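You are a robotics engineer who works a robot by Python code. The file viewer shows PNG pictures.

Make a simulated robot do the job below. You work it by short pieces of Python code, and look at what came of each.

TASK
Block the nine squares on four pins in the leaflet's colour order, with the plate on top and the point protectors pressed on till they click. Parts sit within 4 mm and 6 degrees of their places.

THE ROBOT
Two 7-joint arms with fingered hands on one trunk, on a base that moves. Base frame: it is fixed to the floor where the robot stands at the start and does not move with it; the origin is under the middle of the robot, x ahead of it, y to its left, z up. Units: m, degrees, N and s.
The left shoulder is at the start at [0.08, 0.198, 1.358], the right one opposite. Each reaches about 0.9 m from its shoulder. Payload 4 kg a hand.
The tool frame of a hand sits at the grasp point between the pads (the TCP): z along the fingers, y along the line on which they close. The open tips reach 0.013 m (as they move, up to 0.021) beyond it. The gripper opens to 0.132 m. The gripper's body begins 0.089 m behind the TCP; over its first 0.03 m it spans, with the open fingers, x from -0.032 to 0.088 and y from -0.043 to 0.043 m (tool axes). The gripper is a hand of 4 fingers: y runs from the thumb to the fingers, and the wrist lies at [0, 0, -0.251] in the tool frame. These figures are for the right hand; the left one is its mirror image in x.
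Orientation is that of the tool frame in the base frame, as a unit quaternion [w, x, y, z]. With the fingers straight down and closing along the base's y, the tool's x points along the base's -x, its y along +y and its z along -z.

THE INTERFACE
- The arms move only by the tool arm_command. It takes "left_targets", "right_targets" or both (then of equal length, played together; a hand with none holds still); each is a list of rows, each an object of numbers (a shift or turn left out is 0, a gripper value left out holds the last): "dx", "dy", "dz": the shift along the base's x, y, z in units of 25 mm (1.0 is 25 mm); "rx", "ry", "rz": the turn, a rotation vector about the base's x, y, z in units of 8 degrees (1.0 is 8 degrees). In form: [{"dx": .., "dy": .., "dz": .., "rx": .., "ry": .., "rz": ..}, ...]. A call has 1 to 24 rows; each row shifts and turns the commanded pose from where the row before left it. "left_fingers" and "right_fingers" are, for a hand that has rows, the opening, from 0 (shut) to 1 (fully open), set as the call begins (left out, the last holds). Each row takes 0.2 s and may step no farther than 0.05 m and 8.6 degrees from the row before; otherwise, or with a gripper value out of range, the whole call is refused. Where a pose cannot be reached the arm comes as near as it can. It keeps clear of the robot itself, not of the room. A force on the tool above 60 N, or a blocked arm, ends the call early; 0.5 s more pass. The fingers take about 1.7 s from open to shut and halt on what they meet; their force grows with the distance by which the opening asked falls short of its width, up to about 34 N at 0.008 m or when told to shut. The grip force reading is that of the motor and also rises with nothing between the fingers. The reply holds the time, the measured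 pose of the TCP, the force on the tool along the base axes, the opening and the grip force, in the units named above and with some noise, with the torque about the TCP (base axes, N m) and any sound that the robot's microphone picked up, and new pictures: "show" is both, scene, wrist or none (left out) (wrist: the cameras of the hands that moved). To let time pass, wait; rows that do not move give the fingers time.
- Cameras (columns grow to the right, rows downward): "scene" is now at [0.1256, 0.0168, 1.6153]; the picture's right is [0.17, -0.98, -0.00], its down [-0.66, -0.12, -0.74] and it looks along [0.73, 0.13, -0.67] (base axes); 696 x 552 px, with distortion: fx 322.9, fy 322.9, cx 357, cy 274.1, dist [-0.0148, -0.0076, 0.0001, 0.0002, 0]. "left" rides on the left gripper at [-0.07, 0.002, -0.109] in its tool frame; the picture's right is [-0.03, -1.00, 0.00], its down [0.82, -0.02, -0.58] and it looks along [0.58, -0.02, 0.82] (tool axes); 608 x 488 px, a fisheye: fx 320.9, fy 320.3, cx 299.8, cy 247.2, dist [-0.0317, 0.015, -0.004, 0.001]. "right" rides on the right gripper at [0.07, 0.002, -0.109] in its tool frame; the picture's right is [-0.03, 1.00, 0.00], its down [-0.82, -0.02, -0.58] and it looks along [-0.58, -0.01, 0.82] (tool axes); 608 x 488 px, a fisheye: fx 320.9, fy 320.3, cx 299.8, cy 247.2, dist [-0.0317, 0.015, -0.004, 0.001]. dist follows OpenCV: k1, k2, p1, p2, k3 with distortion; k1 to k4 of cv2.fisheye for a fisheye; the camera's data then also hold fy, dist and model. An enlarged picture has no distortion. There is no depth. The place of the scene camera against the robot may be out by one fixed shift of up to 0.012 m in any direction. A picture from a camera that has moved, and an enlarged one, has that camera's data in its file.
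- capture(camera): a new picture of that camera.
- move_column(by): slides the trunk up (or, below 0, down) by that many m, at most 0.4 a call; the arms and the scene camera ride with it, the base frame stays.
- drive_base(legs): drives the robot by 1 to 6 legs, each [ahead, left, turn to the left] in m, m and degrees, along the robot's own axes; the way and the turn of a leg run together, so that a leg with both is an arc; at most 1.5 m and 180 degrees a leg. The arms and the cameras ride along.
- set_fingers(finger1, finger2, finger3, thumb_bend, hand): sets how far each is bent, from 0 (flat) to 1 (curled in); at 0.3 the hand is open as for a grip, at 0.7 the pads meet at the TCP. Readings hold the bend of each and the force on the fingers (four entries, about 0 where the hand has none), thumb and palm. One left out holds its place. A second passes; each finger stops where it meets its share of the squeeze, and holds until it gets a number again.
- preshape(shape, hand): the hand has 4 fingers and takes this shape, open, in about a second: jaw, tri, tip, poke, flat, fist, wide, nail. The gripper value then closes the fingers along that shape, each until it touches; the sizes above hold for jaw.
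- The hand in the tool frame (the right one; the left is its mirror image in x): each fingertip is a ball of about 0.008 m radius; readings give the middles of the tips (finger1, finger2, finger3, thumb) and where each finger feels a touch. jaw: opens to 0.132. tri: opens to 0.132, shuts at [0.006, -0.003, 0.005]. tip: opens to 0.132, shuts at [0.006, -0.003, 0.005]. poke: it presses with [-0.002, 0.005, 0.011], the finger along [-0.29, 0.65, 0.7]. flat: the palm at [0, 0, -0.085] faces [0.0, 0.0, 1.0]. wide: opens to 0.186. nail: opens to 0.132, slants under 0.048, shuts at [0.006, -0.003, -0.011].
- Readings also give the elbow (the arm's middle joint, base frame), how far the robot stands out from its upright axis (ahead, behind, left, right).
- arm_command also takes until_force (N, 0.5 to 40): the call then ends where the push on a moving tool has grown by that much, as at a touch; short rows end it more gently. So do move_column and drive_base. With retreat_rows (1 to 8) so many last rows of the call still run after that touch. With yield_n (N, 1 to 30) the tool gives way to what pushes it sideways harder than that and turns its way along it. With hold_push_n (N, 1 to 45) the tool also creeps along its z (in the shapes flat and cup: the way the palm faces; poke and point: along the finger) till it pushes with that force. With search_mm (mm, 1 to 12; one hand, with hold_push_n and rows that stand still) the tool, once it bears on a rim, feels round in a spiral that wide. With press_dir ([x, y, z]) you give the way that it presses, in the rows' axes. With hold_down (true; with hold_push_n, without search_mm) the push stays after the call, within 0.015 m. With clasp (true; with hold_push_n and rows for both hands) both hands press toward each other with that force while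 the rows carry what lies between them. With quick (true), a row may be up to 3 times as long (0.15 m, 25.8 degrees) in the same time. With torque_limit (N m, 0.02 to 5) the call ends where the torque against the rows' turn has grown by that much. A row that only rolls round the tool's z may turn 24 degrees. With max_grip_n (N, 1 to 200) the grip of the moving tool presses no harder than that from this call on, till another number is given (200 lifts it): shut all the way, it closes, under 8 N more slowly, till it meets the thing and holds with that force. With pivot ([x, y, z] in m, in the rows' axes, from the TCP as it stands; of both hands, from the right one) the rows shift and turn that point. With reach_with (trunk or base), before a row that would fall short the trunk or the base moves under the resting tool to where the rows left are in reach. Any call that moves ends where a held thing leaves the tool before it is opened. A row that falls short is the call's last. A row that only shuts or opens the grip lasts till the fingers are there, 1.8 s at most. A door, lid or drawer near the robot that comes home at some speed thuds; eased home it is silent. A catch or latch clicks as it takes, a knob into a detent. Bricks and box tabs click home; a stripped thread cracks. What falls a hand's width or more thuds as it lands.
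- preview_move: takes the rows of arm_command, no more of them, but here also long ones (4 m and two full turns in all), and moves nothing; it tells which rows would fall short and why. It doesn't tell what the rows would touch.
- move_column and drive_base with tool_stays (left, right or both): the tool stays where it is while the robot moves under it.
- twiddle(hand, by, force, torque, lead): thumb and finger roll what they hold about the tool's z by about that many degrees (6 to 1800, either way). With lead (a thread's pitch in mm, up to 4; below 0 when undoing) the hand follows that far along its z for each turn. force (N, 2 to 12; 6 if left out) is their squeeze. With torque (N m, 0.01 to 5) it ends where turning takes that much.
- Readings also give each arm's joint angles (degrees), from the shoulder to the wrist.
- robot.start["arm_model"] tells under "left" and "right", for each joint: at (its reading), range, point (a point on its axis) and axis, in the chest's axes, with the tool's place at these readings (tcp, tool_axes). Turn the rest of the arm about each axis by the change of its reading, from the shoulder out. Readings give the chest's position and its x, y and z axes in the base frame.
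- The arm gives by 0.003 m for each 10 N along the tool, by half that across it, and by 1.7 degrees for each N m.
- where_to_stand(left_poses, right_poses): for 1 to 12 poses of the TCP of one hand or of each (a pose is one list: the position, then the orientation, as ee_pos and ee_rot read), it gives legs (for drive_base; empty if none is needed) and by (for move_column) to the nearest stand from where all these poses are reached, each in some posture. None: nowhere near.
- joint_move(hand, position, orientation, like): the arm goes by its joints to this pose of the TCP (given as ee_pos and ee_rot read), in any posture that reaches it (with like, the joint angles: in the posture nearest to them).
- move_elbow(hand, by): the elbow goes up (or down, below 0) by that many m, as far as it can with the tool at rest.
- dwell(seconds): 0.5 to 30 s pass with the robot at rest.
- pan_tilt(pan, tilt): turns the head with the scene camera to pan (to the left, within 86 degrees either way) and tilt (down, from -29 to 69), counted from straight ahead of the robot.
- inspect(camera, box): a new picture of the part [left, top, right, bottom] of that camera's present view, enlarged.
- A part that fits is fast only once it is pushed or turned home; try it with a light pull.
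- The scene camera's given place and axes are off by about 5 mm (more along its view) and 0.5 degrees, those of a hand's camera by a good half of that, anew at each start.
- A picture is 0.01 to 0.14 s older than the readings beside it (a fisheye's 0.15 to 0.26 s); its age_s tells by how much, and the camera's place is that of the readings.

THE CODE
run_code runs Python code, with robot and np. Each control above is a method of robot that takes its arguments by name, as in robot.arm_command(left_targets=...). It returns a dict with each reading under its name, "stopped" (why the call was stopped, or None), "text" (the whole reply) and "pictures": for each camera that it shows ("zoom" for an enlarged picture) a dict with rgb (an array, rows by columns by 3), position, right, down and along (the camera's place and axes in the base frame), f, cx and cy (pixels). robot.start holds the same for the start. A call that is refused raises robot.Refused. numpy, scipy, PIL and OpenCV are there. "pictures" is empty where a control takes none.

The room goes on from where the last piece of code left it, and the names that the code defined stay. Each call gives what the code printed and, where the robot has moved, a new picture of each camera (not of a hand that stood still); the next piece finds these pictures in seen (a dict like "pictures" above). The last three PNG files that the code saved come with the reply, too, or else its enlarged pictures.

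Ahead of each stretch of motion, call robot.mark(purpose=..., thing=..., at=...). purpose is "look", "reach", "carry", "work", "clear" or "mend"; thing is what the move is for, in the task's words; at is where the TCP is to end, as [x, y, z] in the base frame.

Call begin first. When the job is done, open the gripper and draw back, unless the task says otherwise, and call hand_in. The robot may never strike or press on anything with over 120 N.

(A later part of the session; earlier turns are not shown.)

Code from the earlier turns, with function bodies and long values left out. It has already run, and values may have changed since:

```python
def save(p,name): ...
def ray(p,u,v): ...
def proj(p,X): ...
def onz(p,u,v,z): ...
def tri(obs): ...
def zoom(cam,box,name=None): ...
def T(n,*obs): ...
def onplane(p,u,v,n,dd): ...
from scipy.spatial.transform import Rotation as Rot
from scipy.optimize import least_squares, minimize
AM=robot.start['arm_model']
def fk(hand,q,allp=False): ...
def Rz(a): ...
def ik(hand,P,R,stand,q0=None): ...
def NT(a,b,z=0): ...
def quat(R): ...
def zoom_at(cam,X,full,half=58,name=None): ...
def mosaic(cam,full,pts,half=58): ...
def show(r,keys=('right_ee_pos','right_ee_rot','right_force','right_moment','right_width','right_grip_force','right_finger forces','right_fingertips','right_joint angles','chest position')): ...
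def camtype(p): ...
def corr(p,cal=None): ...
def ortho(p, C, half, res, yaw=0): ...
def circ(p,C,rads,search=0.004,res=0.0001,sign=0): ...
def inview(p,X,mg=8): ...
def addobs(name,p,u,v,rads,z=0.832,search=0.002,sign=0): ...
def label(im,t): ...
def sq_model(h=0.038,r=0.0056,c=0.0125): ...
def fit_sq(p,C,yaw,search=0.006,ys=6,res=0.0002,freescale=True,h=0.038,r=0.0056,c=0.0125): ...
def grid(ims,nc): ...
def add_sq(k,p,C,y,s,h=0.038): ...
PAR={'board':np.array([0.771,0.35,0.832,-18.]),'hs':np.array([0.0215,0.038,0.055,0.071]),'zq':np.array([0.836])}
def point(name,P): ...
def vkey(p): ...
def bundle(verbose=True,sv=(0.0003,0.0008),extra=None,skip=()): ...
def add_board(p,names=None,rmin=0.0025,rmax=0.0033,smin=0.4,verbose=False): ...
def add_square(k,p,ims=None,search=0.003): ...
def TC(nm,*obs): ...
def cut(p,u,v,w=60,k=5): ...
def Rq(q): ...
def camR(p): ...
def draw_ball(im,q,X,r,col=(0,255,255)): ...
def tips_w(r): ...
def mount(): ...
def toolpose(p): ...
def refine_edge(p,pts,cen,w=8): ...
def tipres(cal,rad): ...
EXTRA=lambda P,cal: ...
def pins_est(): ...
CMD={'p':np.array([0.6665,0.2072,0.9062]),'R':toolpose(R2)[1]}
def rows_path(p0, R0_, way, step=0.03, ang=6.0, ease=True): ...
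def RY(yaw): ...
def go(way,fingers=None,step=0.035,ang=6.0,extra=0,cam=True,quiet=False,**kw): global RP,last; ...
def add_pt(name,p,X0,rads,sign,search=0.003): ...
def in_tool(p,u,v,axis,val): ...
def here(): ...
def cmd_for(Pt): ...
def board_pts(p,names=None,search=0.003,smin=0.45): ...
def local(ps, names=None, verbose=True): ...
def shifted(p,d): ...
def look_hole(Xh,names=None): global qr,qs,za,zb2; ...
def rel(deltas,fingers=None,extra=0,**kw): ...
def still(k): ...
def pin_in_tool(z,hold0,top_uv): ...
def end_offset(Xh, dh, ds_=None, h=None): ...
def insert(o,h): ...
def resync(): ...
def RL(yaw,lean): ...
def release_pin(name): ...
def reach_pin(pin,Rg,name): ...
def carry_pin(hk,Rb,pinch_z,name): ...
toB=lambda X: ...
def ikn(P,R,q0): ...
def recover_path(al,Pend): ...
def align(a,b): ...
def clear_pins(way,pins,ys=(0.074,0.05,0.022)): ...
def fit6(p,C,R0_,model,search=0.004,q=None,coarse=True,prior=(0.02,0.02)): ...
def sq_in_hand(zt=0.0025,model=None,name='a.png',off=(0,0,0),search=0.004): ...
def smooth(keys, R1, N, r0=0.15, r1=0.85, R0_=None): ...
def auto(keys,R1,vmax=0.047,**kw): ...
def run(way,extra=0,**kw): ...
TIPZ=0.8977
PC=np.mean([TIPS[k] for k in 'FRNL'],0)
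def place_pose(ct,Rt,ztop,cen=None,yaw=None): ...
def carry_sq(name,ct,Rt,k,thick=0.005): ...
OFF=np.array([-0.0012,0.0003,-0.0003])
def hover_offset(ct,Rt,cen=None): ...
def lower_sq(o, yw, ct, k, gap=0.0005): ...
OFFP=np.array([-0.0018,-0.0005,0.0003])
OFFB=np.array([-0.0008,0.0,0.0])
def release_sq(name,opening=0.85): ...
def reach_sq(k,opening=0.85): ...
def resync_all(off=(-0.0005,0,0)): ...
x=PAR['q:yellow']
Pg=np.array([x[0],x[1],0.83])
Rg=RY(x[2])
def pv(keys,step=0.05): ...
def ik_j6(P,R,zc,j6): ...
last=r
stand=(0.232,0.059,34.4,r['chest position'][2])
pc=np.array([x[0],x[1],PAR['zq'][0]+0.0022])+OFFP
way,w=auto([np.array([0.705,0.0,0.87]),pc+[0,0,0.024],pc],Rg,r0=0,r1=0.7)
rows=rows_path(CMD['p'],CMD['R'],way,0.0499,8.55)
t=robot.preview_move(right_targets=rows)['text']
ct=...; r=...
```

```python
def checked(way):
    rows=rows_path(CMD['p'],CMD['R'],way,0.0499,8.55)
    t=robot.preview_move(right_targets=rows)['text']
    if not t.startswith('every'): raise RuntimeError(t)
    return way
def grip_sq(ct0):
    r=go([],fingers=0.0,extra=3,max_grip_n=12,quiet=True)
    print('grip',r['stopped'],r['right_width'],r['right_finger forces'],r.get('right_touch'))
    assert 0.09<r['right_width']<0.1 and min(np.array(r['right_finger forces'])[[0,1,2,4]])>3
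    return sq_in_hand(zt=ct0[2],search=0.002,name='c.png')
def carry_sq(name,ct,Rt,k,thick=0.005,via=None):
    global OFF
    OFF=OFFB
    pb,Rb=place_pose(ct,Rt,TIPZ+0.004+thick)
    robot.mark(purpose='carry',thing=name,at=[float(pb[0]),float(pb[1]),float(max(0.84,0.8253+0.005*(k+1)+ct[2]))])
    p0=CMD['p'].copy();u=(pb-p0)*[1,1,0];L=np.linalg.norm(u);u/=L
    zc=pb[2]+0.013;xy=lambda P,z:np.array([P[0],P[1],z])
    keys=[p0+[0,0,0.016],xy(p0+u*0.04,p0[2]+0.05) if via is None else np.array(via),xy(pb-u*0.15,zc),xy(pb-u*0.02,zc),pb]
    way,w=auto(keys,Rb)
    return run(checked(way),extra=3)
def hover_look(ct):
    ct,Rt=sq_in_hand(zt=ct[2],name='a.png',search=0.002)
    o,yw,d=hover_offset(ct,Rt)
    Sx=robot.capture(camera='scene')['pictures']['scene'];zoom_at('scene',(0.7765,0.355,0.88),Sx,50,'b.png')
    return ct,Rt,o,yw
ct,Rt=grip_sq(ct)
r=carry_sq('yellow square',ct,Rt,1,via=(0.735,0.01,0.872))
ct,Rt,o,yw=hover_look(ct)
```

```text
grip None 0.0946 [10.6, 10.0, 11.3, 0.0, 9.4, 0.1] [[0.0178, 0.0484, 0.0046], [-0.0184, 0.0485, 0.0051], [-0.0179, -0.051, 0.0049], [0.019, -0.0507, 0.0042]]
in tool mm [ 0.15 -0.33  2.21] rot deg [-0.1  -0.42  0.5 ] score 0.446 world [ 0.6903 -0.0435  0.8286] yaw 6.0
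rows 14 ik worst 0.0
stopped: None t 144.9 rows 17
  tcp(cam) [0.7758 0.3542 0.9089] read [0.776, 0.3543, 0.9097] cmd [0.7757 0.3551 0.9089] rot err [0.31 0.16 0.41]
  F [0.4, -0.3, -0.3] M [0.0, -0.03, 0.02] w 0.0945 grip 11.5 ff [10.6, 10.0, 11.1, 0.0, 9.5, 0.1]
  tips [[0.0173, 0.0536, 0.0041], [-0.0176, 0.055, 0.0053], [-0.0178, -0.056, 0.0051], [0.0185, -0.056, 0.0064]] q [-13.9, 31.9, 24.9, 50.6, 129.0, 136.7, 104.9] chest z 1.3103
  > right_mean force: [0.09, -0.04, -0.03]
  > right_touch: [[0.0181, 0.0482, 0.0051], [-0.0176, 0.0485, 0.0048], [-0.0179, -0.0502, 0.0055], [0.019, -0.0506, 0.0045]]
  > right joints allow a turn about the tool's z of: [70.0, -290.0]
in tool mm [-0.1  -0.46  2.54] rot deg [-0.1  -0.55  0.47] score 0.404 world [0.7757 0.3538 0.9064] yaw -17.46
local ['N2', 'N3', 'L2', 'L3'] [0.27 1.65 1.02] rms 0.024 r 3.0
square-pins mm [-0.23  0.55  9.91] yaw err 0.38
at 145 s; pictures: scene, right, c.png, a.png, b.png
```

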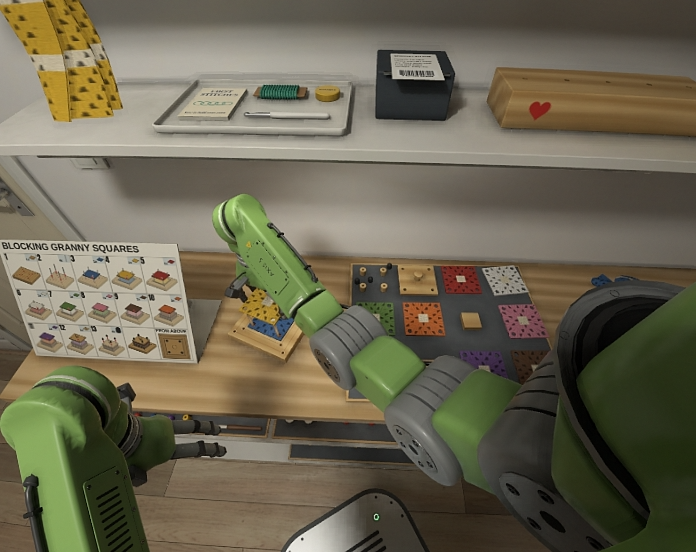

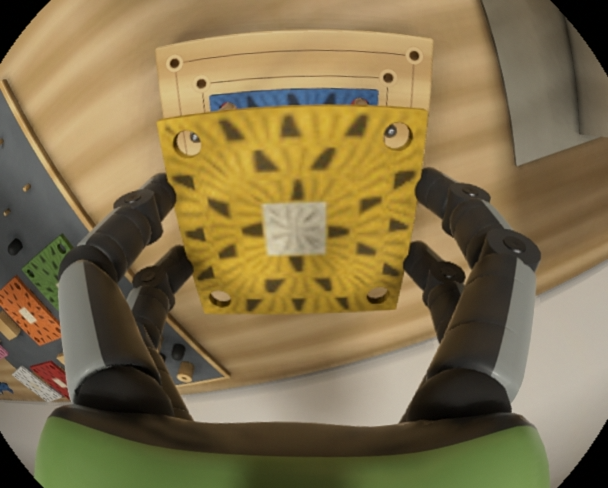

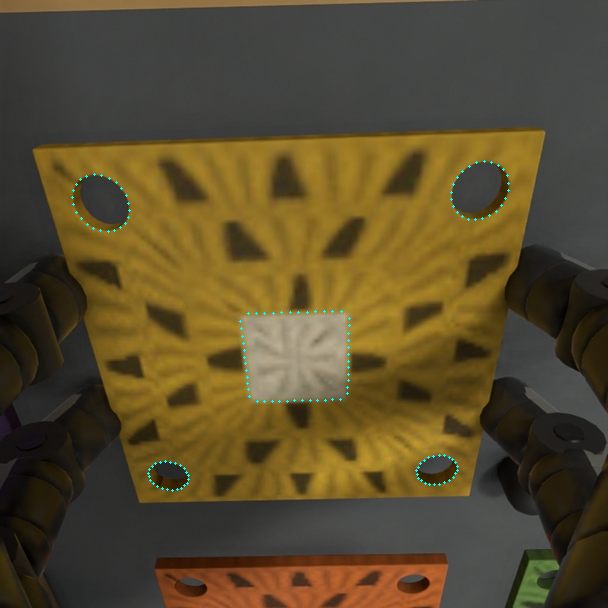

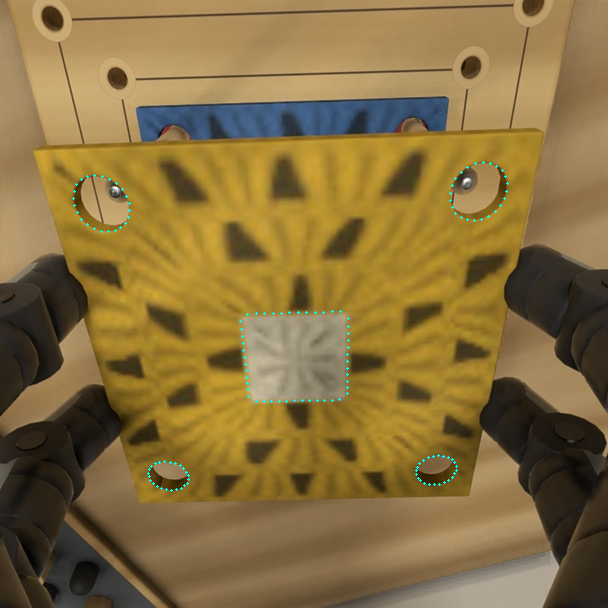

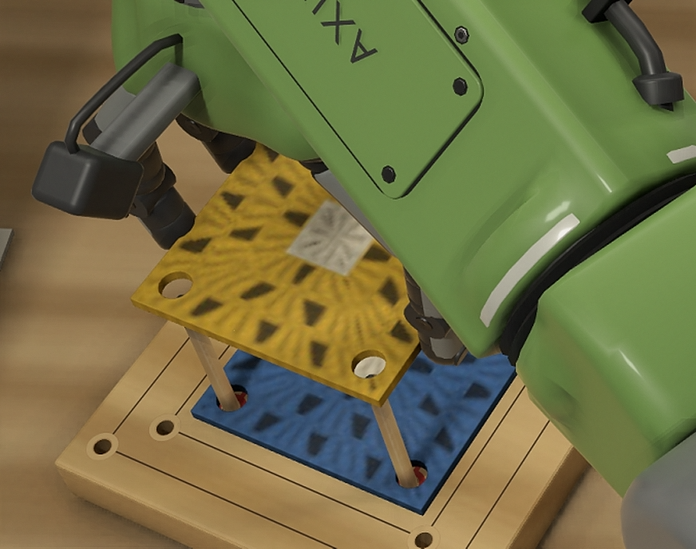

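```python
def lower_sq(o,yw,ct,k,gap=0.001,drift=(0.0009,-0.0002)):
    ztop_now=PC[2]+o[2];ztop_end=max(0.8253+TH*(k+1)+gap,0.8253+0.0015+(0.0135-ct[2]))
    p1=CMD['p']+[-o[0]*0.8-drift[0]*0.4,-o[1]*0.8-drift[1]*0.4,-0.003];Rn=Rz(-yw*0.8)@CMD['R'];D=ztop_now-ztop_end-0.003
    zs=[0.004,0.009];x=0.009
    while D-x>0.016: x+=0.010;zs.append(x)
    zs+=[x+(D-x)*0.55,x+(D-x)*0.88,D]
    dd=np.array([drift[0],drift[1],0])*0.6
    r=go([(p1,Rn)]+[(p1-[0,0,z_]-dd*z_/D,Rn) for z_ in zs],until_force=3,quiet=True)
    P_,R_=here();print('lowered',r['stopped'],'tcp',r['right_ee_pos'],'cmd',CMD['p'],'F',r['right_force'],r['right_finger forces'])
    if r['stopped']: resync()
    return r,(P_[2]+r['right_ee_pos'][2])/2-ct[2]-ztop_end
TH=0.005
def board_pic(name='b.png'):
    Sx=robot.capture(camera='scene')['pictures']['scene'];return zoom_at('scene',(0.7765,0.355,0.86),Sx,46,name)
def reach_sq(k,opening=0.85,via=None):
    x=PAR['q:'+k];Pg=np.array([x[0],x[1],PAR['zq'][0]+0.0022]);pc=Pg+OFFP;Rg=RY(x[2])
    robot.mark(purpose='reach',thing=k+' square',at=list(map(float,Pg)))
    p0=CMD['p'].copy();u=(pc-p0)*[1,1,0];L=np.linalg.norm(u);u/=L;xy=lambda P,z:np.array([P[0],P[1],z])
    keys=[xy(p0+u*0.13,0.919)]+([np.array(via)] if via is not None else [xy(pc-u*0.045,0.878)])+[pc+[0,0,0.024],pc]
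    way,w=auto(keys,Rg,r1=0.8)
    r=run(checked(way),extra=2,fingers=opening)
    return sq_in_hand()
r,short=lower_sq(o,yw,ct,1);print('short by',short)
assert short<0.004
zoom('right',[150,75,450,345],'c.png')
release_sq('yellow square')
stand=(0.232,0.059,34.4,last['chest position'][2])
ct,Rt=reach_sq('red');board_pic()
```

```text
lowered None tcp [0.7751, 0.3548, 0.8408] cmd [0.775  0.3549 0.8393] F [0.1, -1.3, 0.0] [10.5, 10.0, 11.4, 0.0, 9.4, 0.1]
short by 0.00026009590161768514
released None 0.1129 [0.7757, 0.3558, 0.9198] []
rows 17 ik worst 0.0
stopped: None t 155.6 rows 19
  tcp(cam) [ 0.9686 -0.1433  0.8313] read [0.9667, -0.1445, 0.831] cmd [ 0.9667 -0.1434  0.83  ] rot err [0.25 0.01 0.04]
  F [-0.2, -1.0, -0.9] M [0.03, 0.0, -0.01] w 0.1129 grip 0.1 ff [0.1, 0.0, 0.0, 0.0, 0.0, 0.1]
  tips [[0.0193, 0.0638, 0.0063], [-0.0181, 0.0643, 0.0054], [-0.0185, -0.0635, 0.006], [0.0193, -0.0644, 0.0059]] q [43.0, 35.7, 19.3, 37.1, 143.6, 112.1, 39.3] chest z 1.3123
  > right_mean force: [-0.23, 0.32, 0.06]
  > right joints allow a turn about the tool's z of: [130.0, -220.0]
in tool mm [-0.01  2.32  1.27] rot deg [-0.12 -0.17 -0.09] score 0.436 world [ 0.9684 -0.141   0.83  ] yaw 5.34
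at 156 s; pictures: scene, right, c.png, a.png, b.png
```

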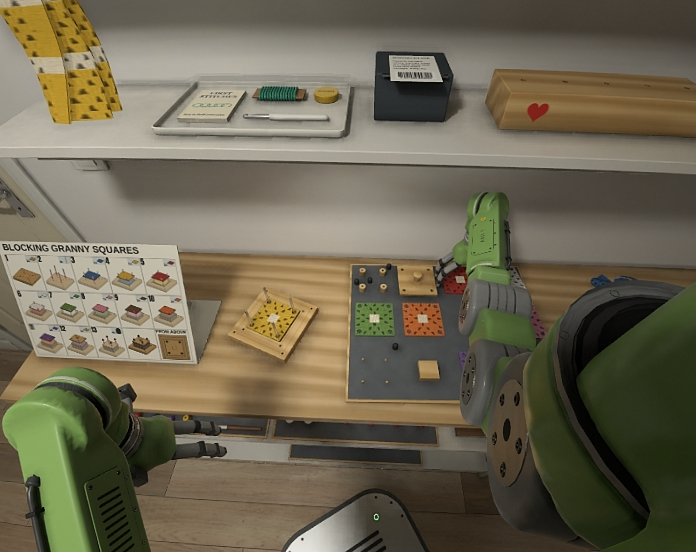

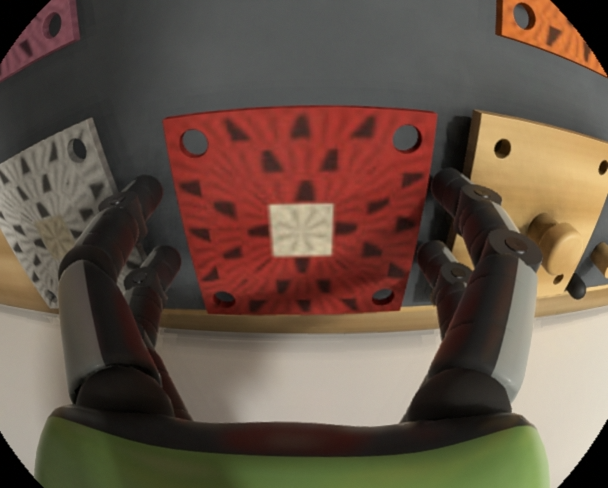

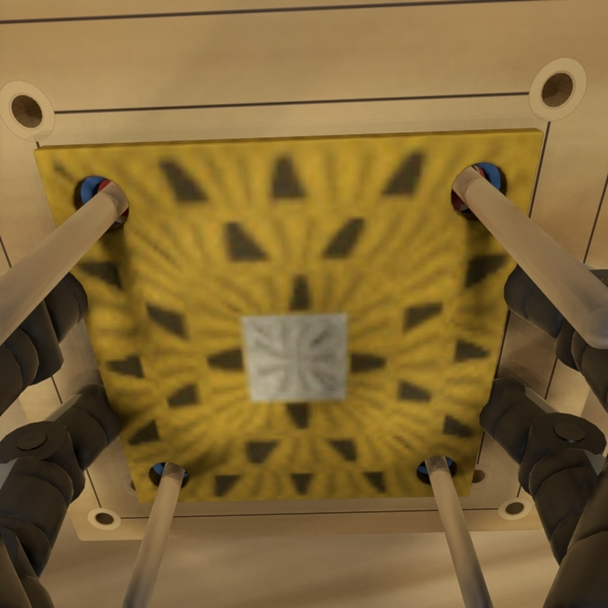

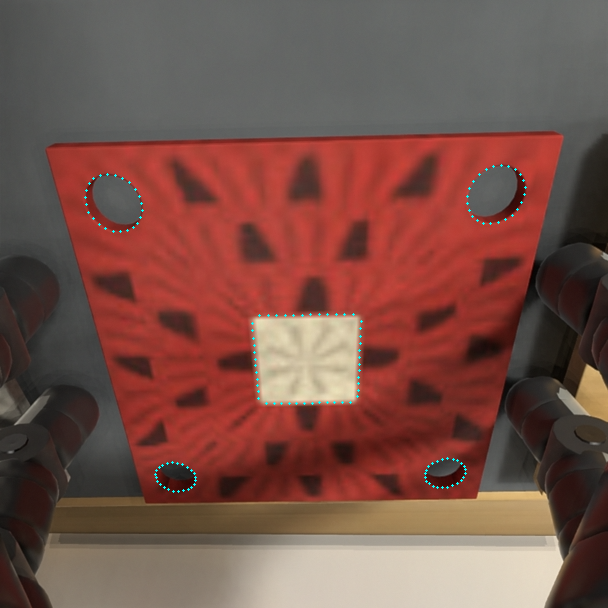

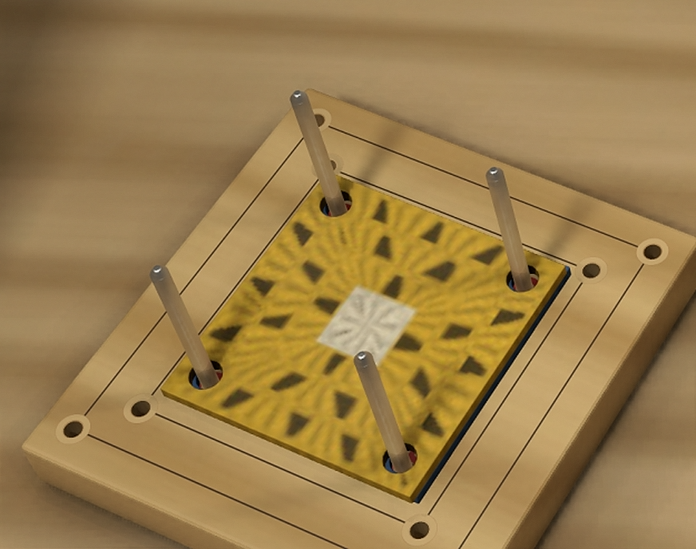

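```python
def grip_sq(ct0):
    d=here()[1]@np.array([0,ct0[1]*0.5,(ct0[2]-0.0023)*0.7])
    if np.linalg.norm(d)<0.0007: d*=0
    r=go([(CMD['p']+d,CMD['R'])],fingers=0.0,extra=2,max_grip_n=12,quiet=True)
    print('grip',r['stopped'],r['right_width'],r['right_finger forces'],r.get('right_touch'))
    assert 0.09<r['right_width']<0.1 and min(np.array(r['right_finger forces'])[[0,1,2,4]])>3
    c_,R_=sq_in_hand(zt=ct0[2],search=0.003,name='c.png')
    assert -0.001<c_[2]<0.0045
    return c_,R_
ct,Rt=grip_sq(ct)
r=carry_sq('red square',ct,Rt,2)
ct,Rt,o,yw=hover_look(ct)
```

```text
grip None 0.0992 [1.0, 1.0, 0.4, 0.1, 1.5, 0.0] [[0.0177, 0.049, 0.0041], [-0.0175, 0.0495, 0.0054], [-0.0185, -0.0509, 0.0046], [0.0193, -0.0506, 0.0055]]
Traceback (most recent call last):
  File "code86", line 11, in <module>
    ct,Rt=grip_sq(ct)
          ~~~~~~~^^^^
  File "code86", line 7, in grip_sq
    assert 0.09<r['right_width']<0.1 and min(np.array(r['right_finger forces'])[[0,1,2,4]])>3
           ^^^^^^^^^^^^^^^^^^^^^^^^^^^^^^^^^^^^^^^^^^^^^^^^^^^^^^^^^^^^^^^^^^^^^^^^^^^^^^^^^^
AssertionError
at 157 s; pictures: scene, right
```

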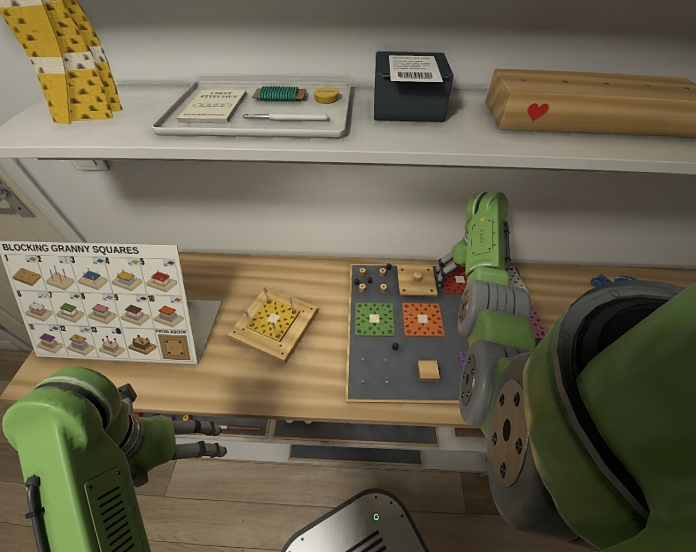

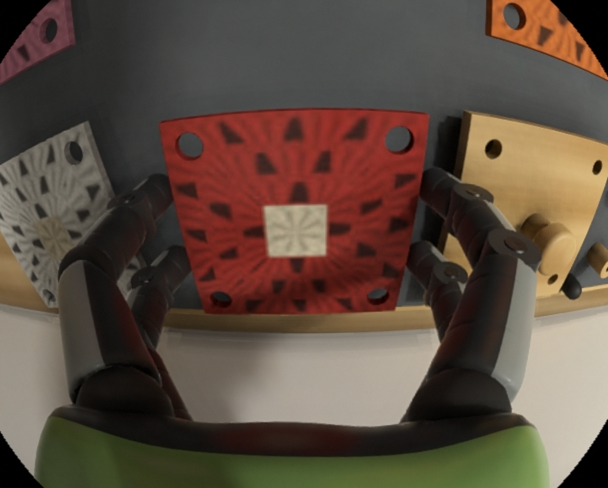

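```python
def grip_sq(ct0,shift=True):
    d=here()[1]@np.array([0,ct0[1]*0.5,(ct0[2]-0.0023)*0.7])
    if shift and np.linalg.norm(d)>0.0009: go([(CMD['p']+d,CMD['R'])],fingers=0.0,extra=1,max_grip_n=12,quiet=True)
    r=go([],fingers=0.0,extra=2,max_grip_n=12,quiet=True)
    print('grip',r['stopped'],r['right_width'],r['right_finger forces'],r.get('right_touch'))
    assert 0.09<r['right_width']<0.1 and min(np.array(r['right_finger forces'])[[0,1,2,4]])>3
    c_,R_=sq_in_hand(zt=ct0[2],search=0.003,name='c.png')
    assert -0.001<c_[2]<0.0045
    return c_,R_
ct,Rt=grip_sq(ct,shift=False)
r=carry_sq('red square',ct,Rt,2)
ct,Rt,o,yw=hover_look(ct)
```

```text
grip None 0.0956 [10.5, 9.9, 10.3, 0.0, 9.9, 0.0] [[0.0182, 0.0493, 0.006], [-0.0177, 0.0482, 0.006], [-0.0177, -0.0511, 0.0063], [0.0199, -0.0516, 0.0036]]
in tool mm [-1.25 -0.4   2.68] rot deg [-0.14 -0.41  0.22] score 0.443 world [ 0.9688 -0.1424  0.8288] yaw 5.72
rows 17 ik worst 0.0
stopped: None t 162.1 rows 20
  tcp(cam) [0.773  0.3571 0.9103] read [0.7752, 0.3572, 0.911] cmd [0.7744 0.3556 0.9094] rot err [ 0.37 -0.11  0.29]
  F [-0.4, 0.1, -0.9] M [-0.01, 0.02, -0.01] w 0.095 grip 11.9 ff [10.2, 9.9, 10.4, 0.1, 9.8, 0.0]
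  tips [[0.0182, 0.0547, 0.006], [-0.0178, 0.0555, 0.0055], [-0.0181, -0.0568, 0.0056], [0.0185, -0.0559, 0.006]] q [-14.2, 35.1, 17.1, 57.2, 126.5, 139.8, 102.7] chest z 1.3087
  > right_mean force: [-0.04, 0.04, -0.09]
  > right_touch: [[0.0188, 0.0497, 0.006], [-0.0187, 0.0493, 0.0065], [-0.0174, -0.0511, 0.0064], [0.0188, -0.0514, 0.0056]]
  > right joints allow a turn about the tool's z of: [70.0, -290.0]
in tool mm [-1.5  -0.38  2.81] rot deg [-0.08 -0.25  0.19] score 0.463 world [0.7743 0.3563 0.9075] yaw -17.59
local ['N2', 'N3', 'L2', 'L3'] [0.9  0.34 0.66] rms 0.013 r 3.02
square-pins mm [-1.05  1.8  10.67] yaw err 0.26
at 162 s; pictures: scene, right, c.png, a.png, b.png
```

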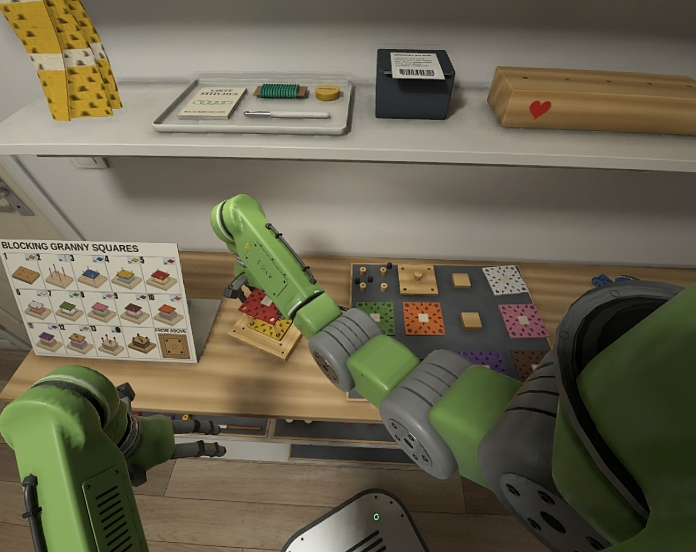

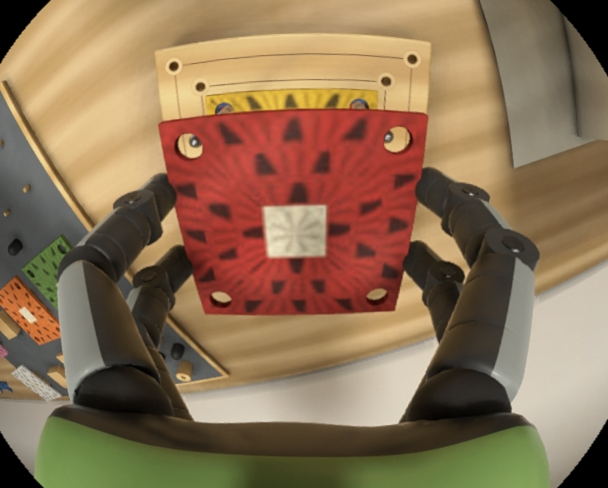

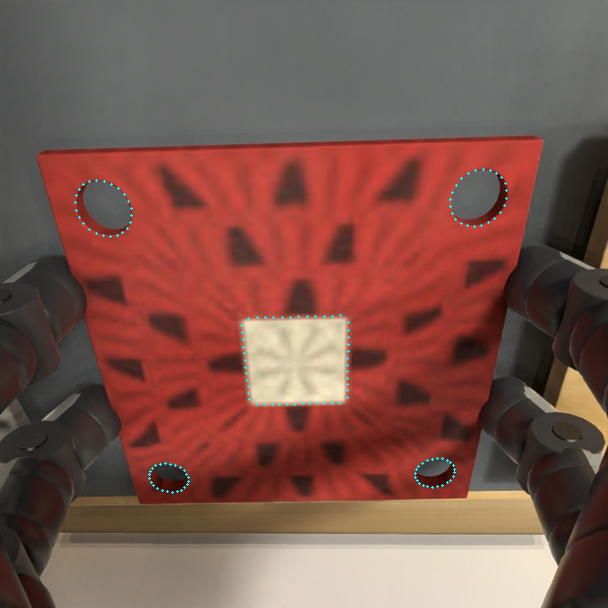

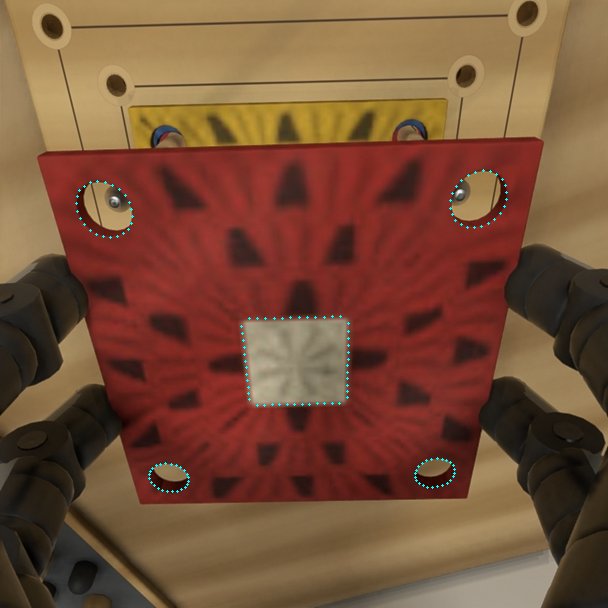

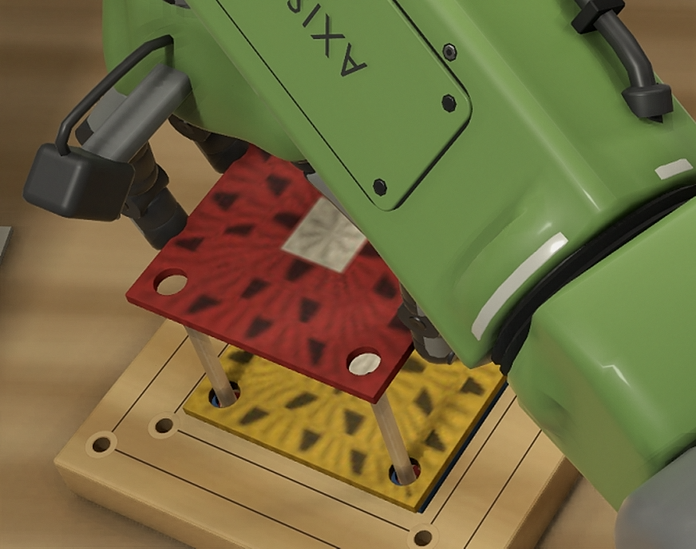

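```python
def lower_sq(o,yw,ct,k,gap=0.001,gain=0.6):
    ztop_now=PC[2]+o[2];ztop_end=max(0.8253+TH*(k+1)+gap,0.8253+0.0015+(0.0135-ct[2]))
    p1=CMD['p']+[-o[0]*gain,-o[1]*gain,-0.003];Rn=Rz(-yw*0.8)@CMD['R'];D=ztop_now-ztop_end-0.003
    zs=[0.004,0.009];x=0.009
    while D-x>0.016: x+=0.010;zs.append(x)
    zs+=[x+(D-x)*0.55,x+(D-x)*0.88,D]
    r=go([(p1,Rn)]+[(p1-[0,0,z_],Rn) for z_ in zs],until_force=3,quiet=True)
    P_,R_=here();print('lowered',r['stopped'],'tcp',r['right_ee_pos'],'cmd',CMD['p'],'F',r['right_force'],r['right_finger forces'])
    if r['stopped']: resync()
    return r,(P_[2]+r['right_ee_pos'][2])/2-ct[2]-ztop_end
r,short=lower_sq(o,yw,ct,2);print('short by',short)
assert short<0.004
zoom('right',[150,75,450,345],'c.png')
release_sq('red square')
x=PAR['q:white'];print(pv([(np.array([0.85,0.2,0.919]),RY(-10)),(np.array([x[0],x[1],0.86]),RY(x[2])),(np.array([x[0],x[1],0.829]),RY(x[2]))]))
board_pic()
```

```text
lowered None tcp [0.7742, 0.3558, 0.8435] cmd [0.775  0.3546 0.8425] F [-0.2, -0.8, 1.4] [10.1, 9.6, 10.2, 0.0, 9.8, 0.0]
short by -0.0007730504817989869
released None 0.1127 [0.7742, 0.3552, 0.92] []
(15, 'every row is in reach')
at 168 s; pictures: scene, right, c.png, b.png
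```

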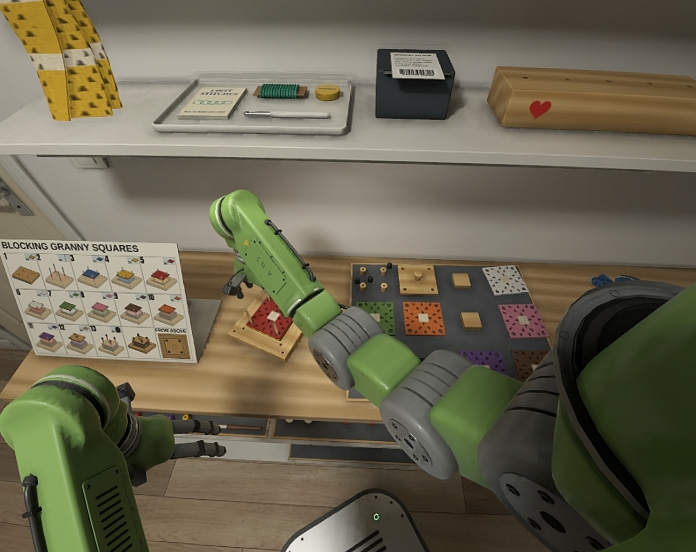

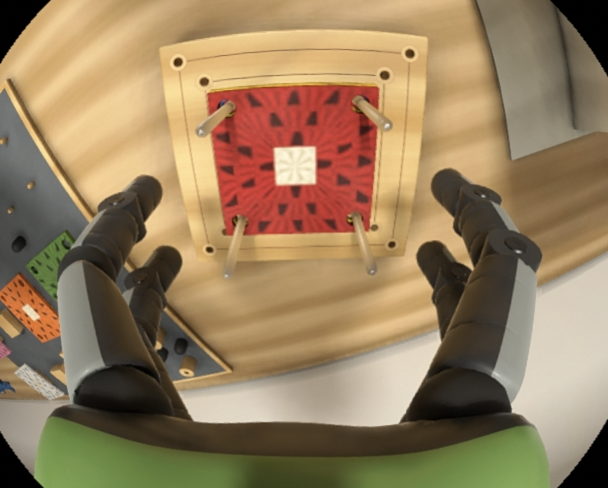

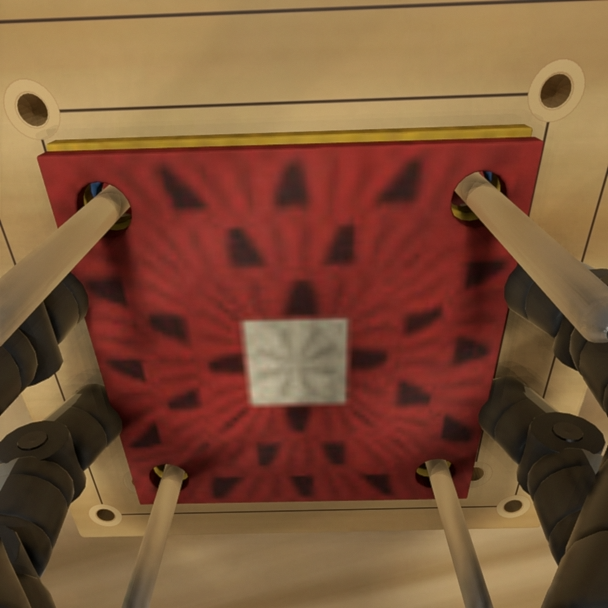

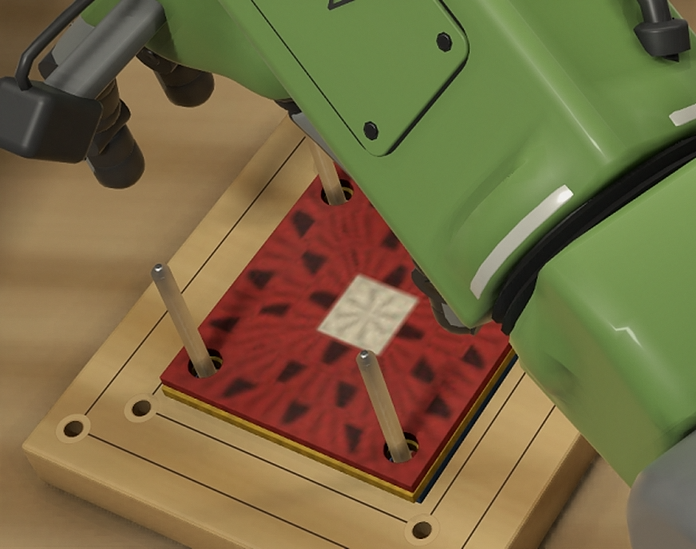

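```python
OFFP=np.array([-0.0012,0.0003,0.0010])
ct,Rt=reach_sq('white');board_pic()
```

```text
rows 21 ik worst 2.04
stopped: None t 173.0 rows 23
  tcp(cam) [ 0.9803 -0.2717  0.8308] read [0.9791, -0.2706, 0.8301] cmd [ 0.9791 -0.2697  0.8307] rot err [ 0.2  -0.07  0.07]
  F [0.6, -0.1, -0.5] M [0.0, 0.02, 0.01] w 0.1127 grip 0.1 ff [0.0, 0.0, 0.1, 0.0, 0.0, 0.0]
  tips [[0.0178, 0.0633, 0.005], [-0.0184, 0.0641, 0.0057], [-0.0185, -0.0643, 0.0057], [0.0188, -0.0651, 0.0059]] q [54.9, 66.7, -8.4, 19.5, 152.7, 92.9, 28.5] chest z 1.3067
  > right_mean force: [0.23, 0.14, -0.06]
  > right joints allow a turn about the tool's z of: [140.0, -200.0]
in tool mm [-0.34  1.44  2.3 ] rot deg [-0.35 -0.07 -0.64] score 0.355 world [ 0.9803 -0.2702  0.8285] yaw 12.48
at 173 s; pictures: scene, right, a.png, b.png
```

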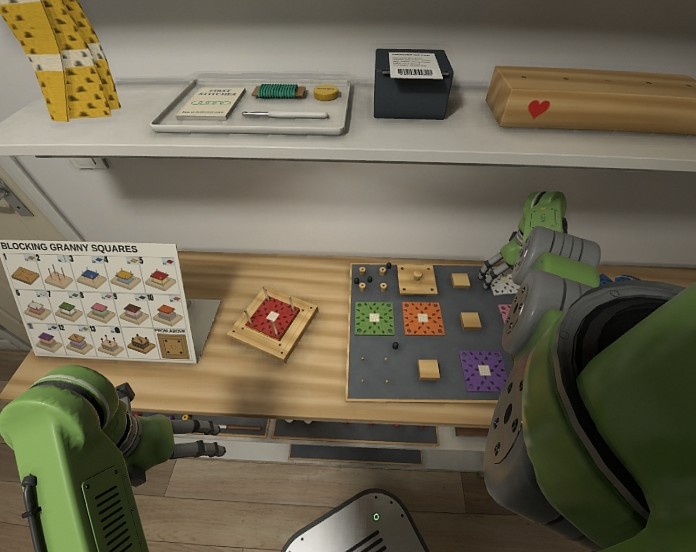

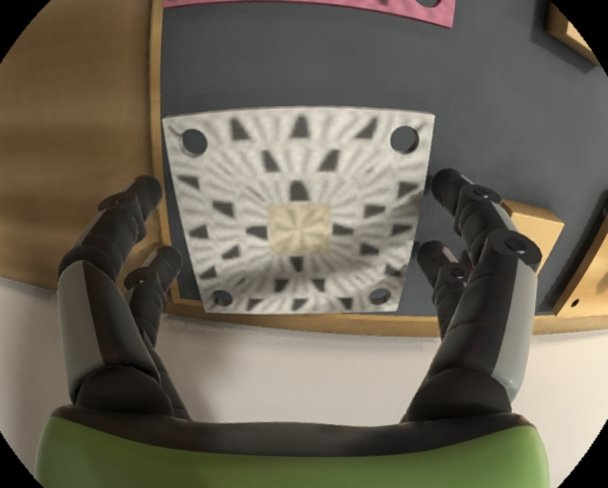

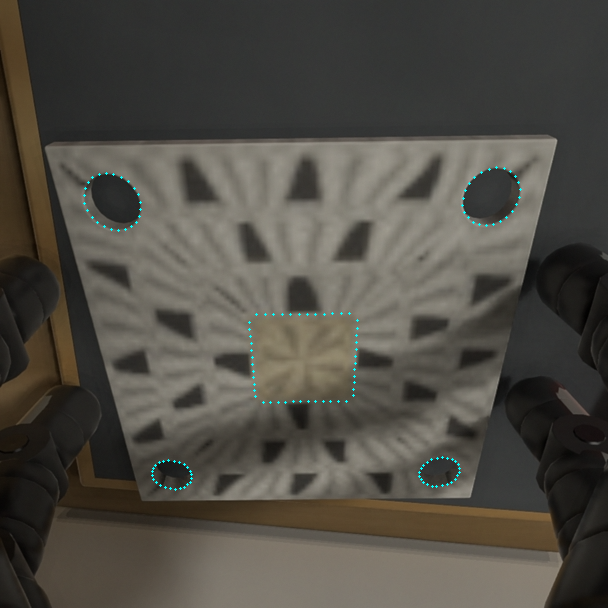

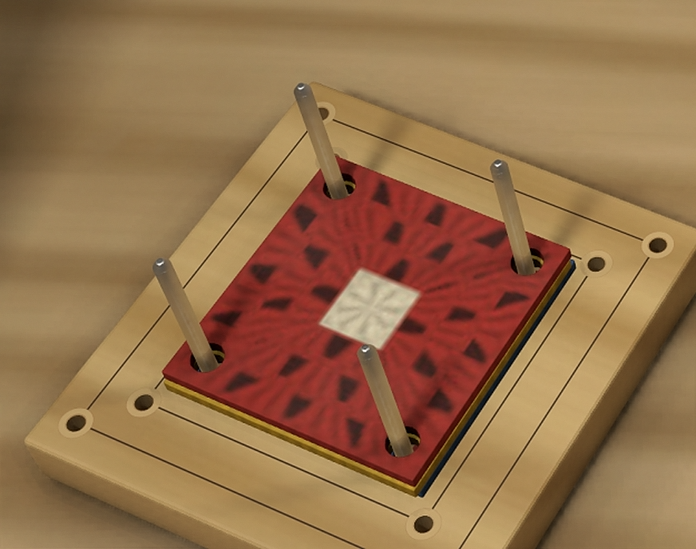

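```python
ct,Rt=grip_sq(ct,shift=False)
r=carry_sq('white square',ct,Rt,3)
ct,Rt,o,yw=hover_look(ct)
```

```text
grip None 0.0951 [10.4, 9.8, 10.8, 0.0, 9.5, 0.0] [[0.0174, 0.0499, 0.0057], [-0.0179, 0.0497, 0.0057], [-0.018, -0.0494, 0.0053], [0.0182, -0.0497, 0.0055]]
in tool mm [-0.24  0.74  1.85] rot deg [-0.18 -0.18  0.34] score 0.357 world [ 0.9804 -0.2709  0.8289] yaw 13.46
rows 21 ik worst 0.47
stopped: None t 179.8 rows 24
  tcp(cam) [0.7758 0.3551 0.9085] read [0.776, 0.3537, 0.9093] cmd [0.775  0.3542 0.9086] rot err [0.18 0.03 0.  ]
  F [-0.1, 0.0, 0.0] M [0.0, 0.03, -0.01] w 0.095 grip 11.9 ff [10.4, 9.9, 10.7, 0.0, 9.5, 0.0]
  tips [[0.0177, 0.0552, 0.0061], [-0.0176, 0.0562, 0.0064], [-0.0175, -0.0554, 0.0049], [0.019, -0.0547, 0.0056]] q [-14.1, 41.3, 2.2, 67.7, 123.5, 143.9, 99.9] chest z 1.3079
  > right_mean force: [0.14, 0.11, -0.19]
  > right_touch: [[0.0183, 0.05, 0.0063], [-0.0174, 0.0495, 0.0059], [-0.0181, -0.0503, 0.0053], [0.0183, -0.05, 0.0059]]
  > right joints allow a turn about the tool's z of: [70.0, -290.0]
in tool mm [-0.58  0.63  2.16] rot deg [-0.26 -0.18  0.31] score 0.35 world [0.7765 0.3555 0.9063] yaw -17.88
local ['N2', 'N3', 'L2', 'L3'] [-1.   -0.91  0.31] rms 0.019 r 3.02
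square-pins mm [-0.71 -0.3   9.14] yaw err -0.03
at 180 s; pictures: scene, right, c.png, a.png, b.png
```

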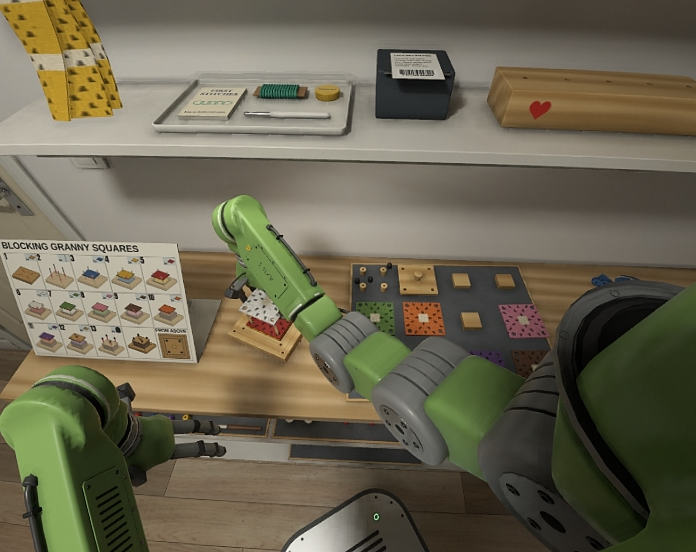

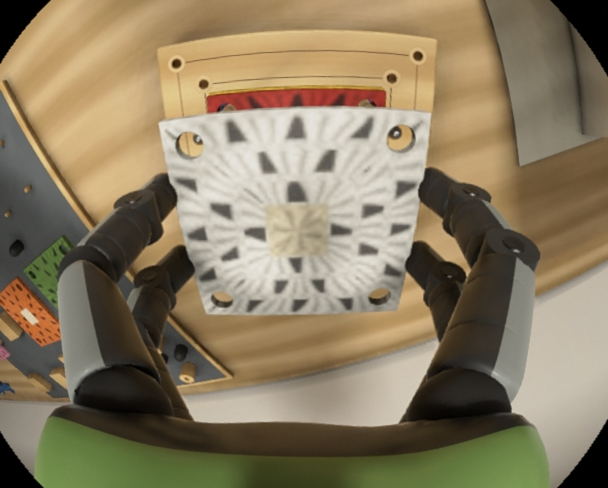

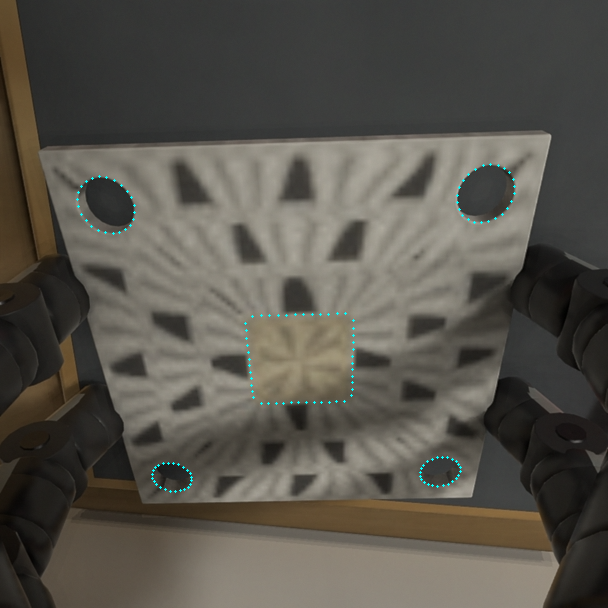

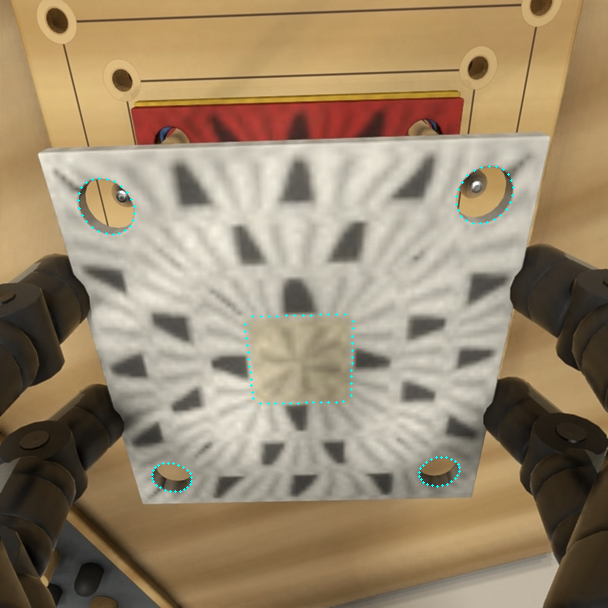

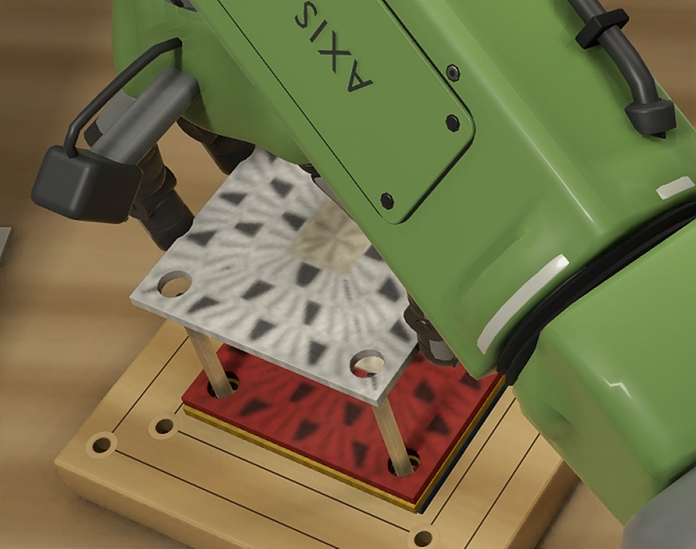

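```python
def place_and_next(k,name,nxt,via=None):
    global ct,Rt
    r,short=lower_sq(o,yw,ct,k);print('short by',round(short,4))
    zoom('right',[150,75,450,345],'c.png')
    assert short<0.005
    release_sq(name)
    if nxt: ct,Rt=reach_sq(nxt,via=via)
    board_pic()
OFFP=np.array([-0.0012,0.0,0.0005])
place_and_next(3,'white square','green')
```

```text
lowered None tcp [0.7744, 0.3546, 0.8497] cmd [0.7754 0.3544 0.8482] F [0.2, -0.4, 0.9] [10.3, 9.7, 11.0, 0.0, 9.7, 0.0]
short by 0.001
released None 0.1124 [0.7761, 0.3551, 0.9209] []
rows 9 ik worst 0.0
stopped: None t 188.5 rows 11
  tcp(cam) [0.8092 0.0932 0.8302] read [0.8102, 0.0931, 0.8299] cmd [0.8076 0.0939 0.8302] rot err [0.28 0.15 0.19]
  F [0.6, 0.4, -0.6] M [-0.01, 0.02, 0.0] w 0.1124 grip 0.0 ff [0.0, 0.0, 0.1, 0.0, 0.0, 0.0]
  tips [[0.0181, 0.0628, 0.006], [-0.0179, 0.0634, 0.006], [-0.0173, -0.064, 0.0055], [0.0186, -0.0653, 0.0048]] q [13.6, 6.8, 20.5, 83.4, 124.1, 143.1, 49.0] chest z 1.3092
  > right_mean force: [-0.03, 0.15, -0.23]
  > right joints allow a turn about the tool's z of: [120.0, -240.0]
in tool mm [0.05 1.42 2.15] rot deg [-0.28 -0.26 -0.2 ] score 0.438 world [0.809  0.0946 0.8281] yaw 5.37
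at 189 s; pictures: scene, right, c.png, a.png, b.png
```

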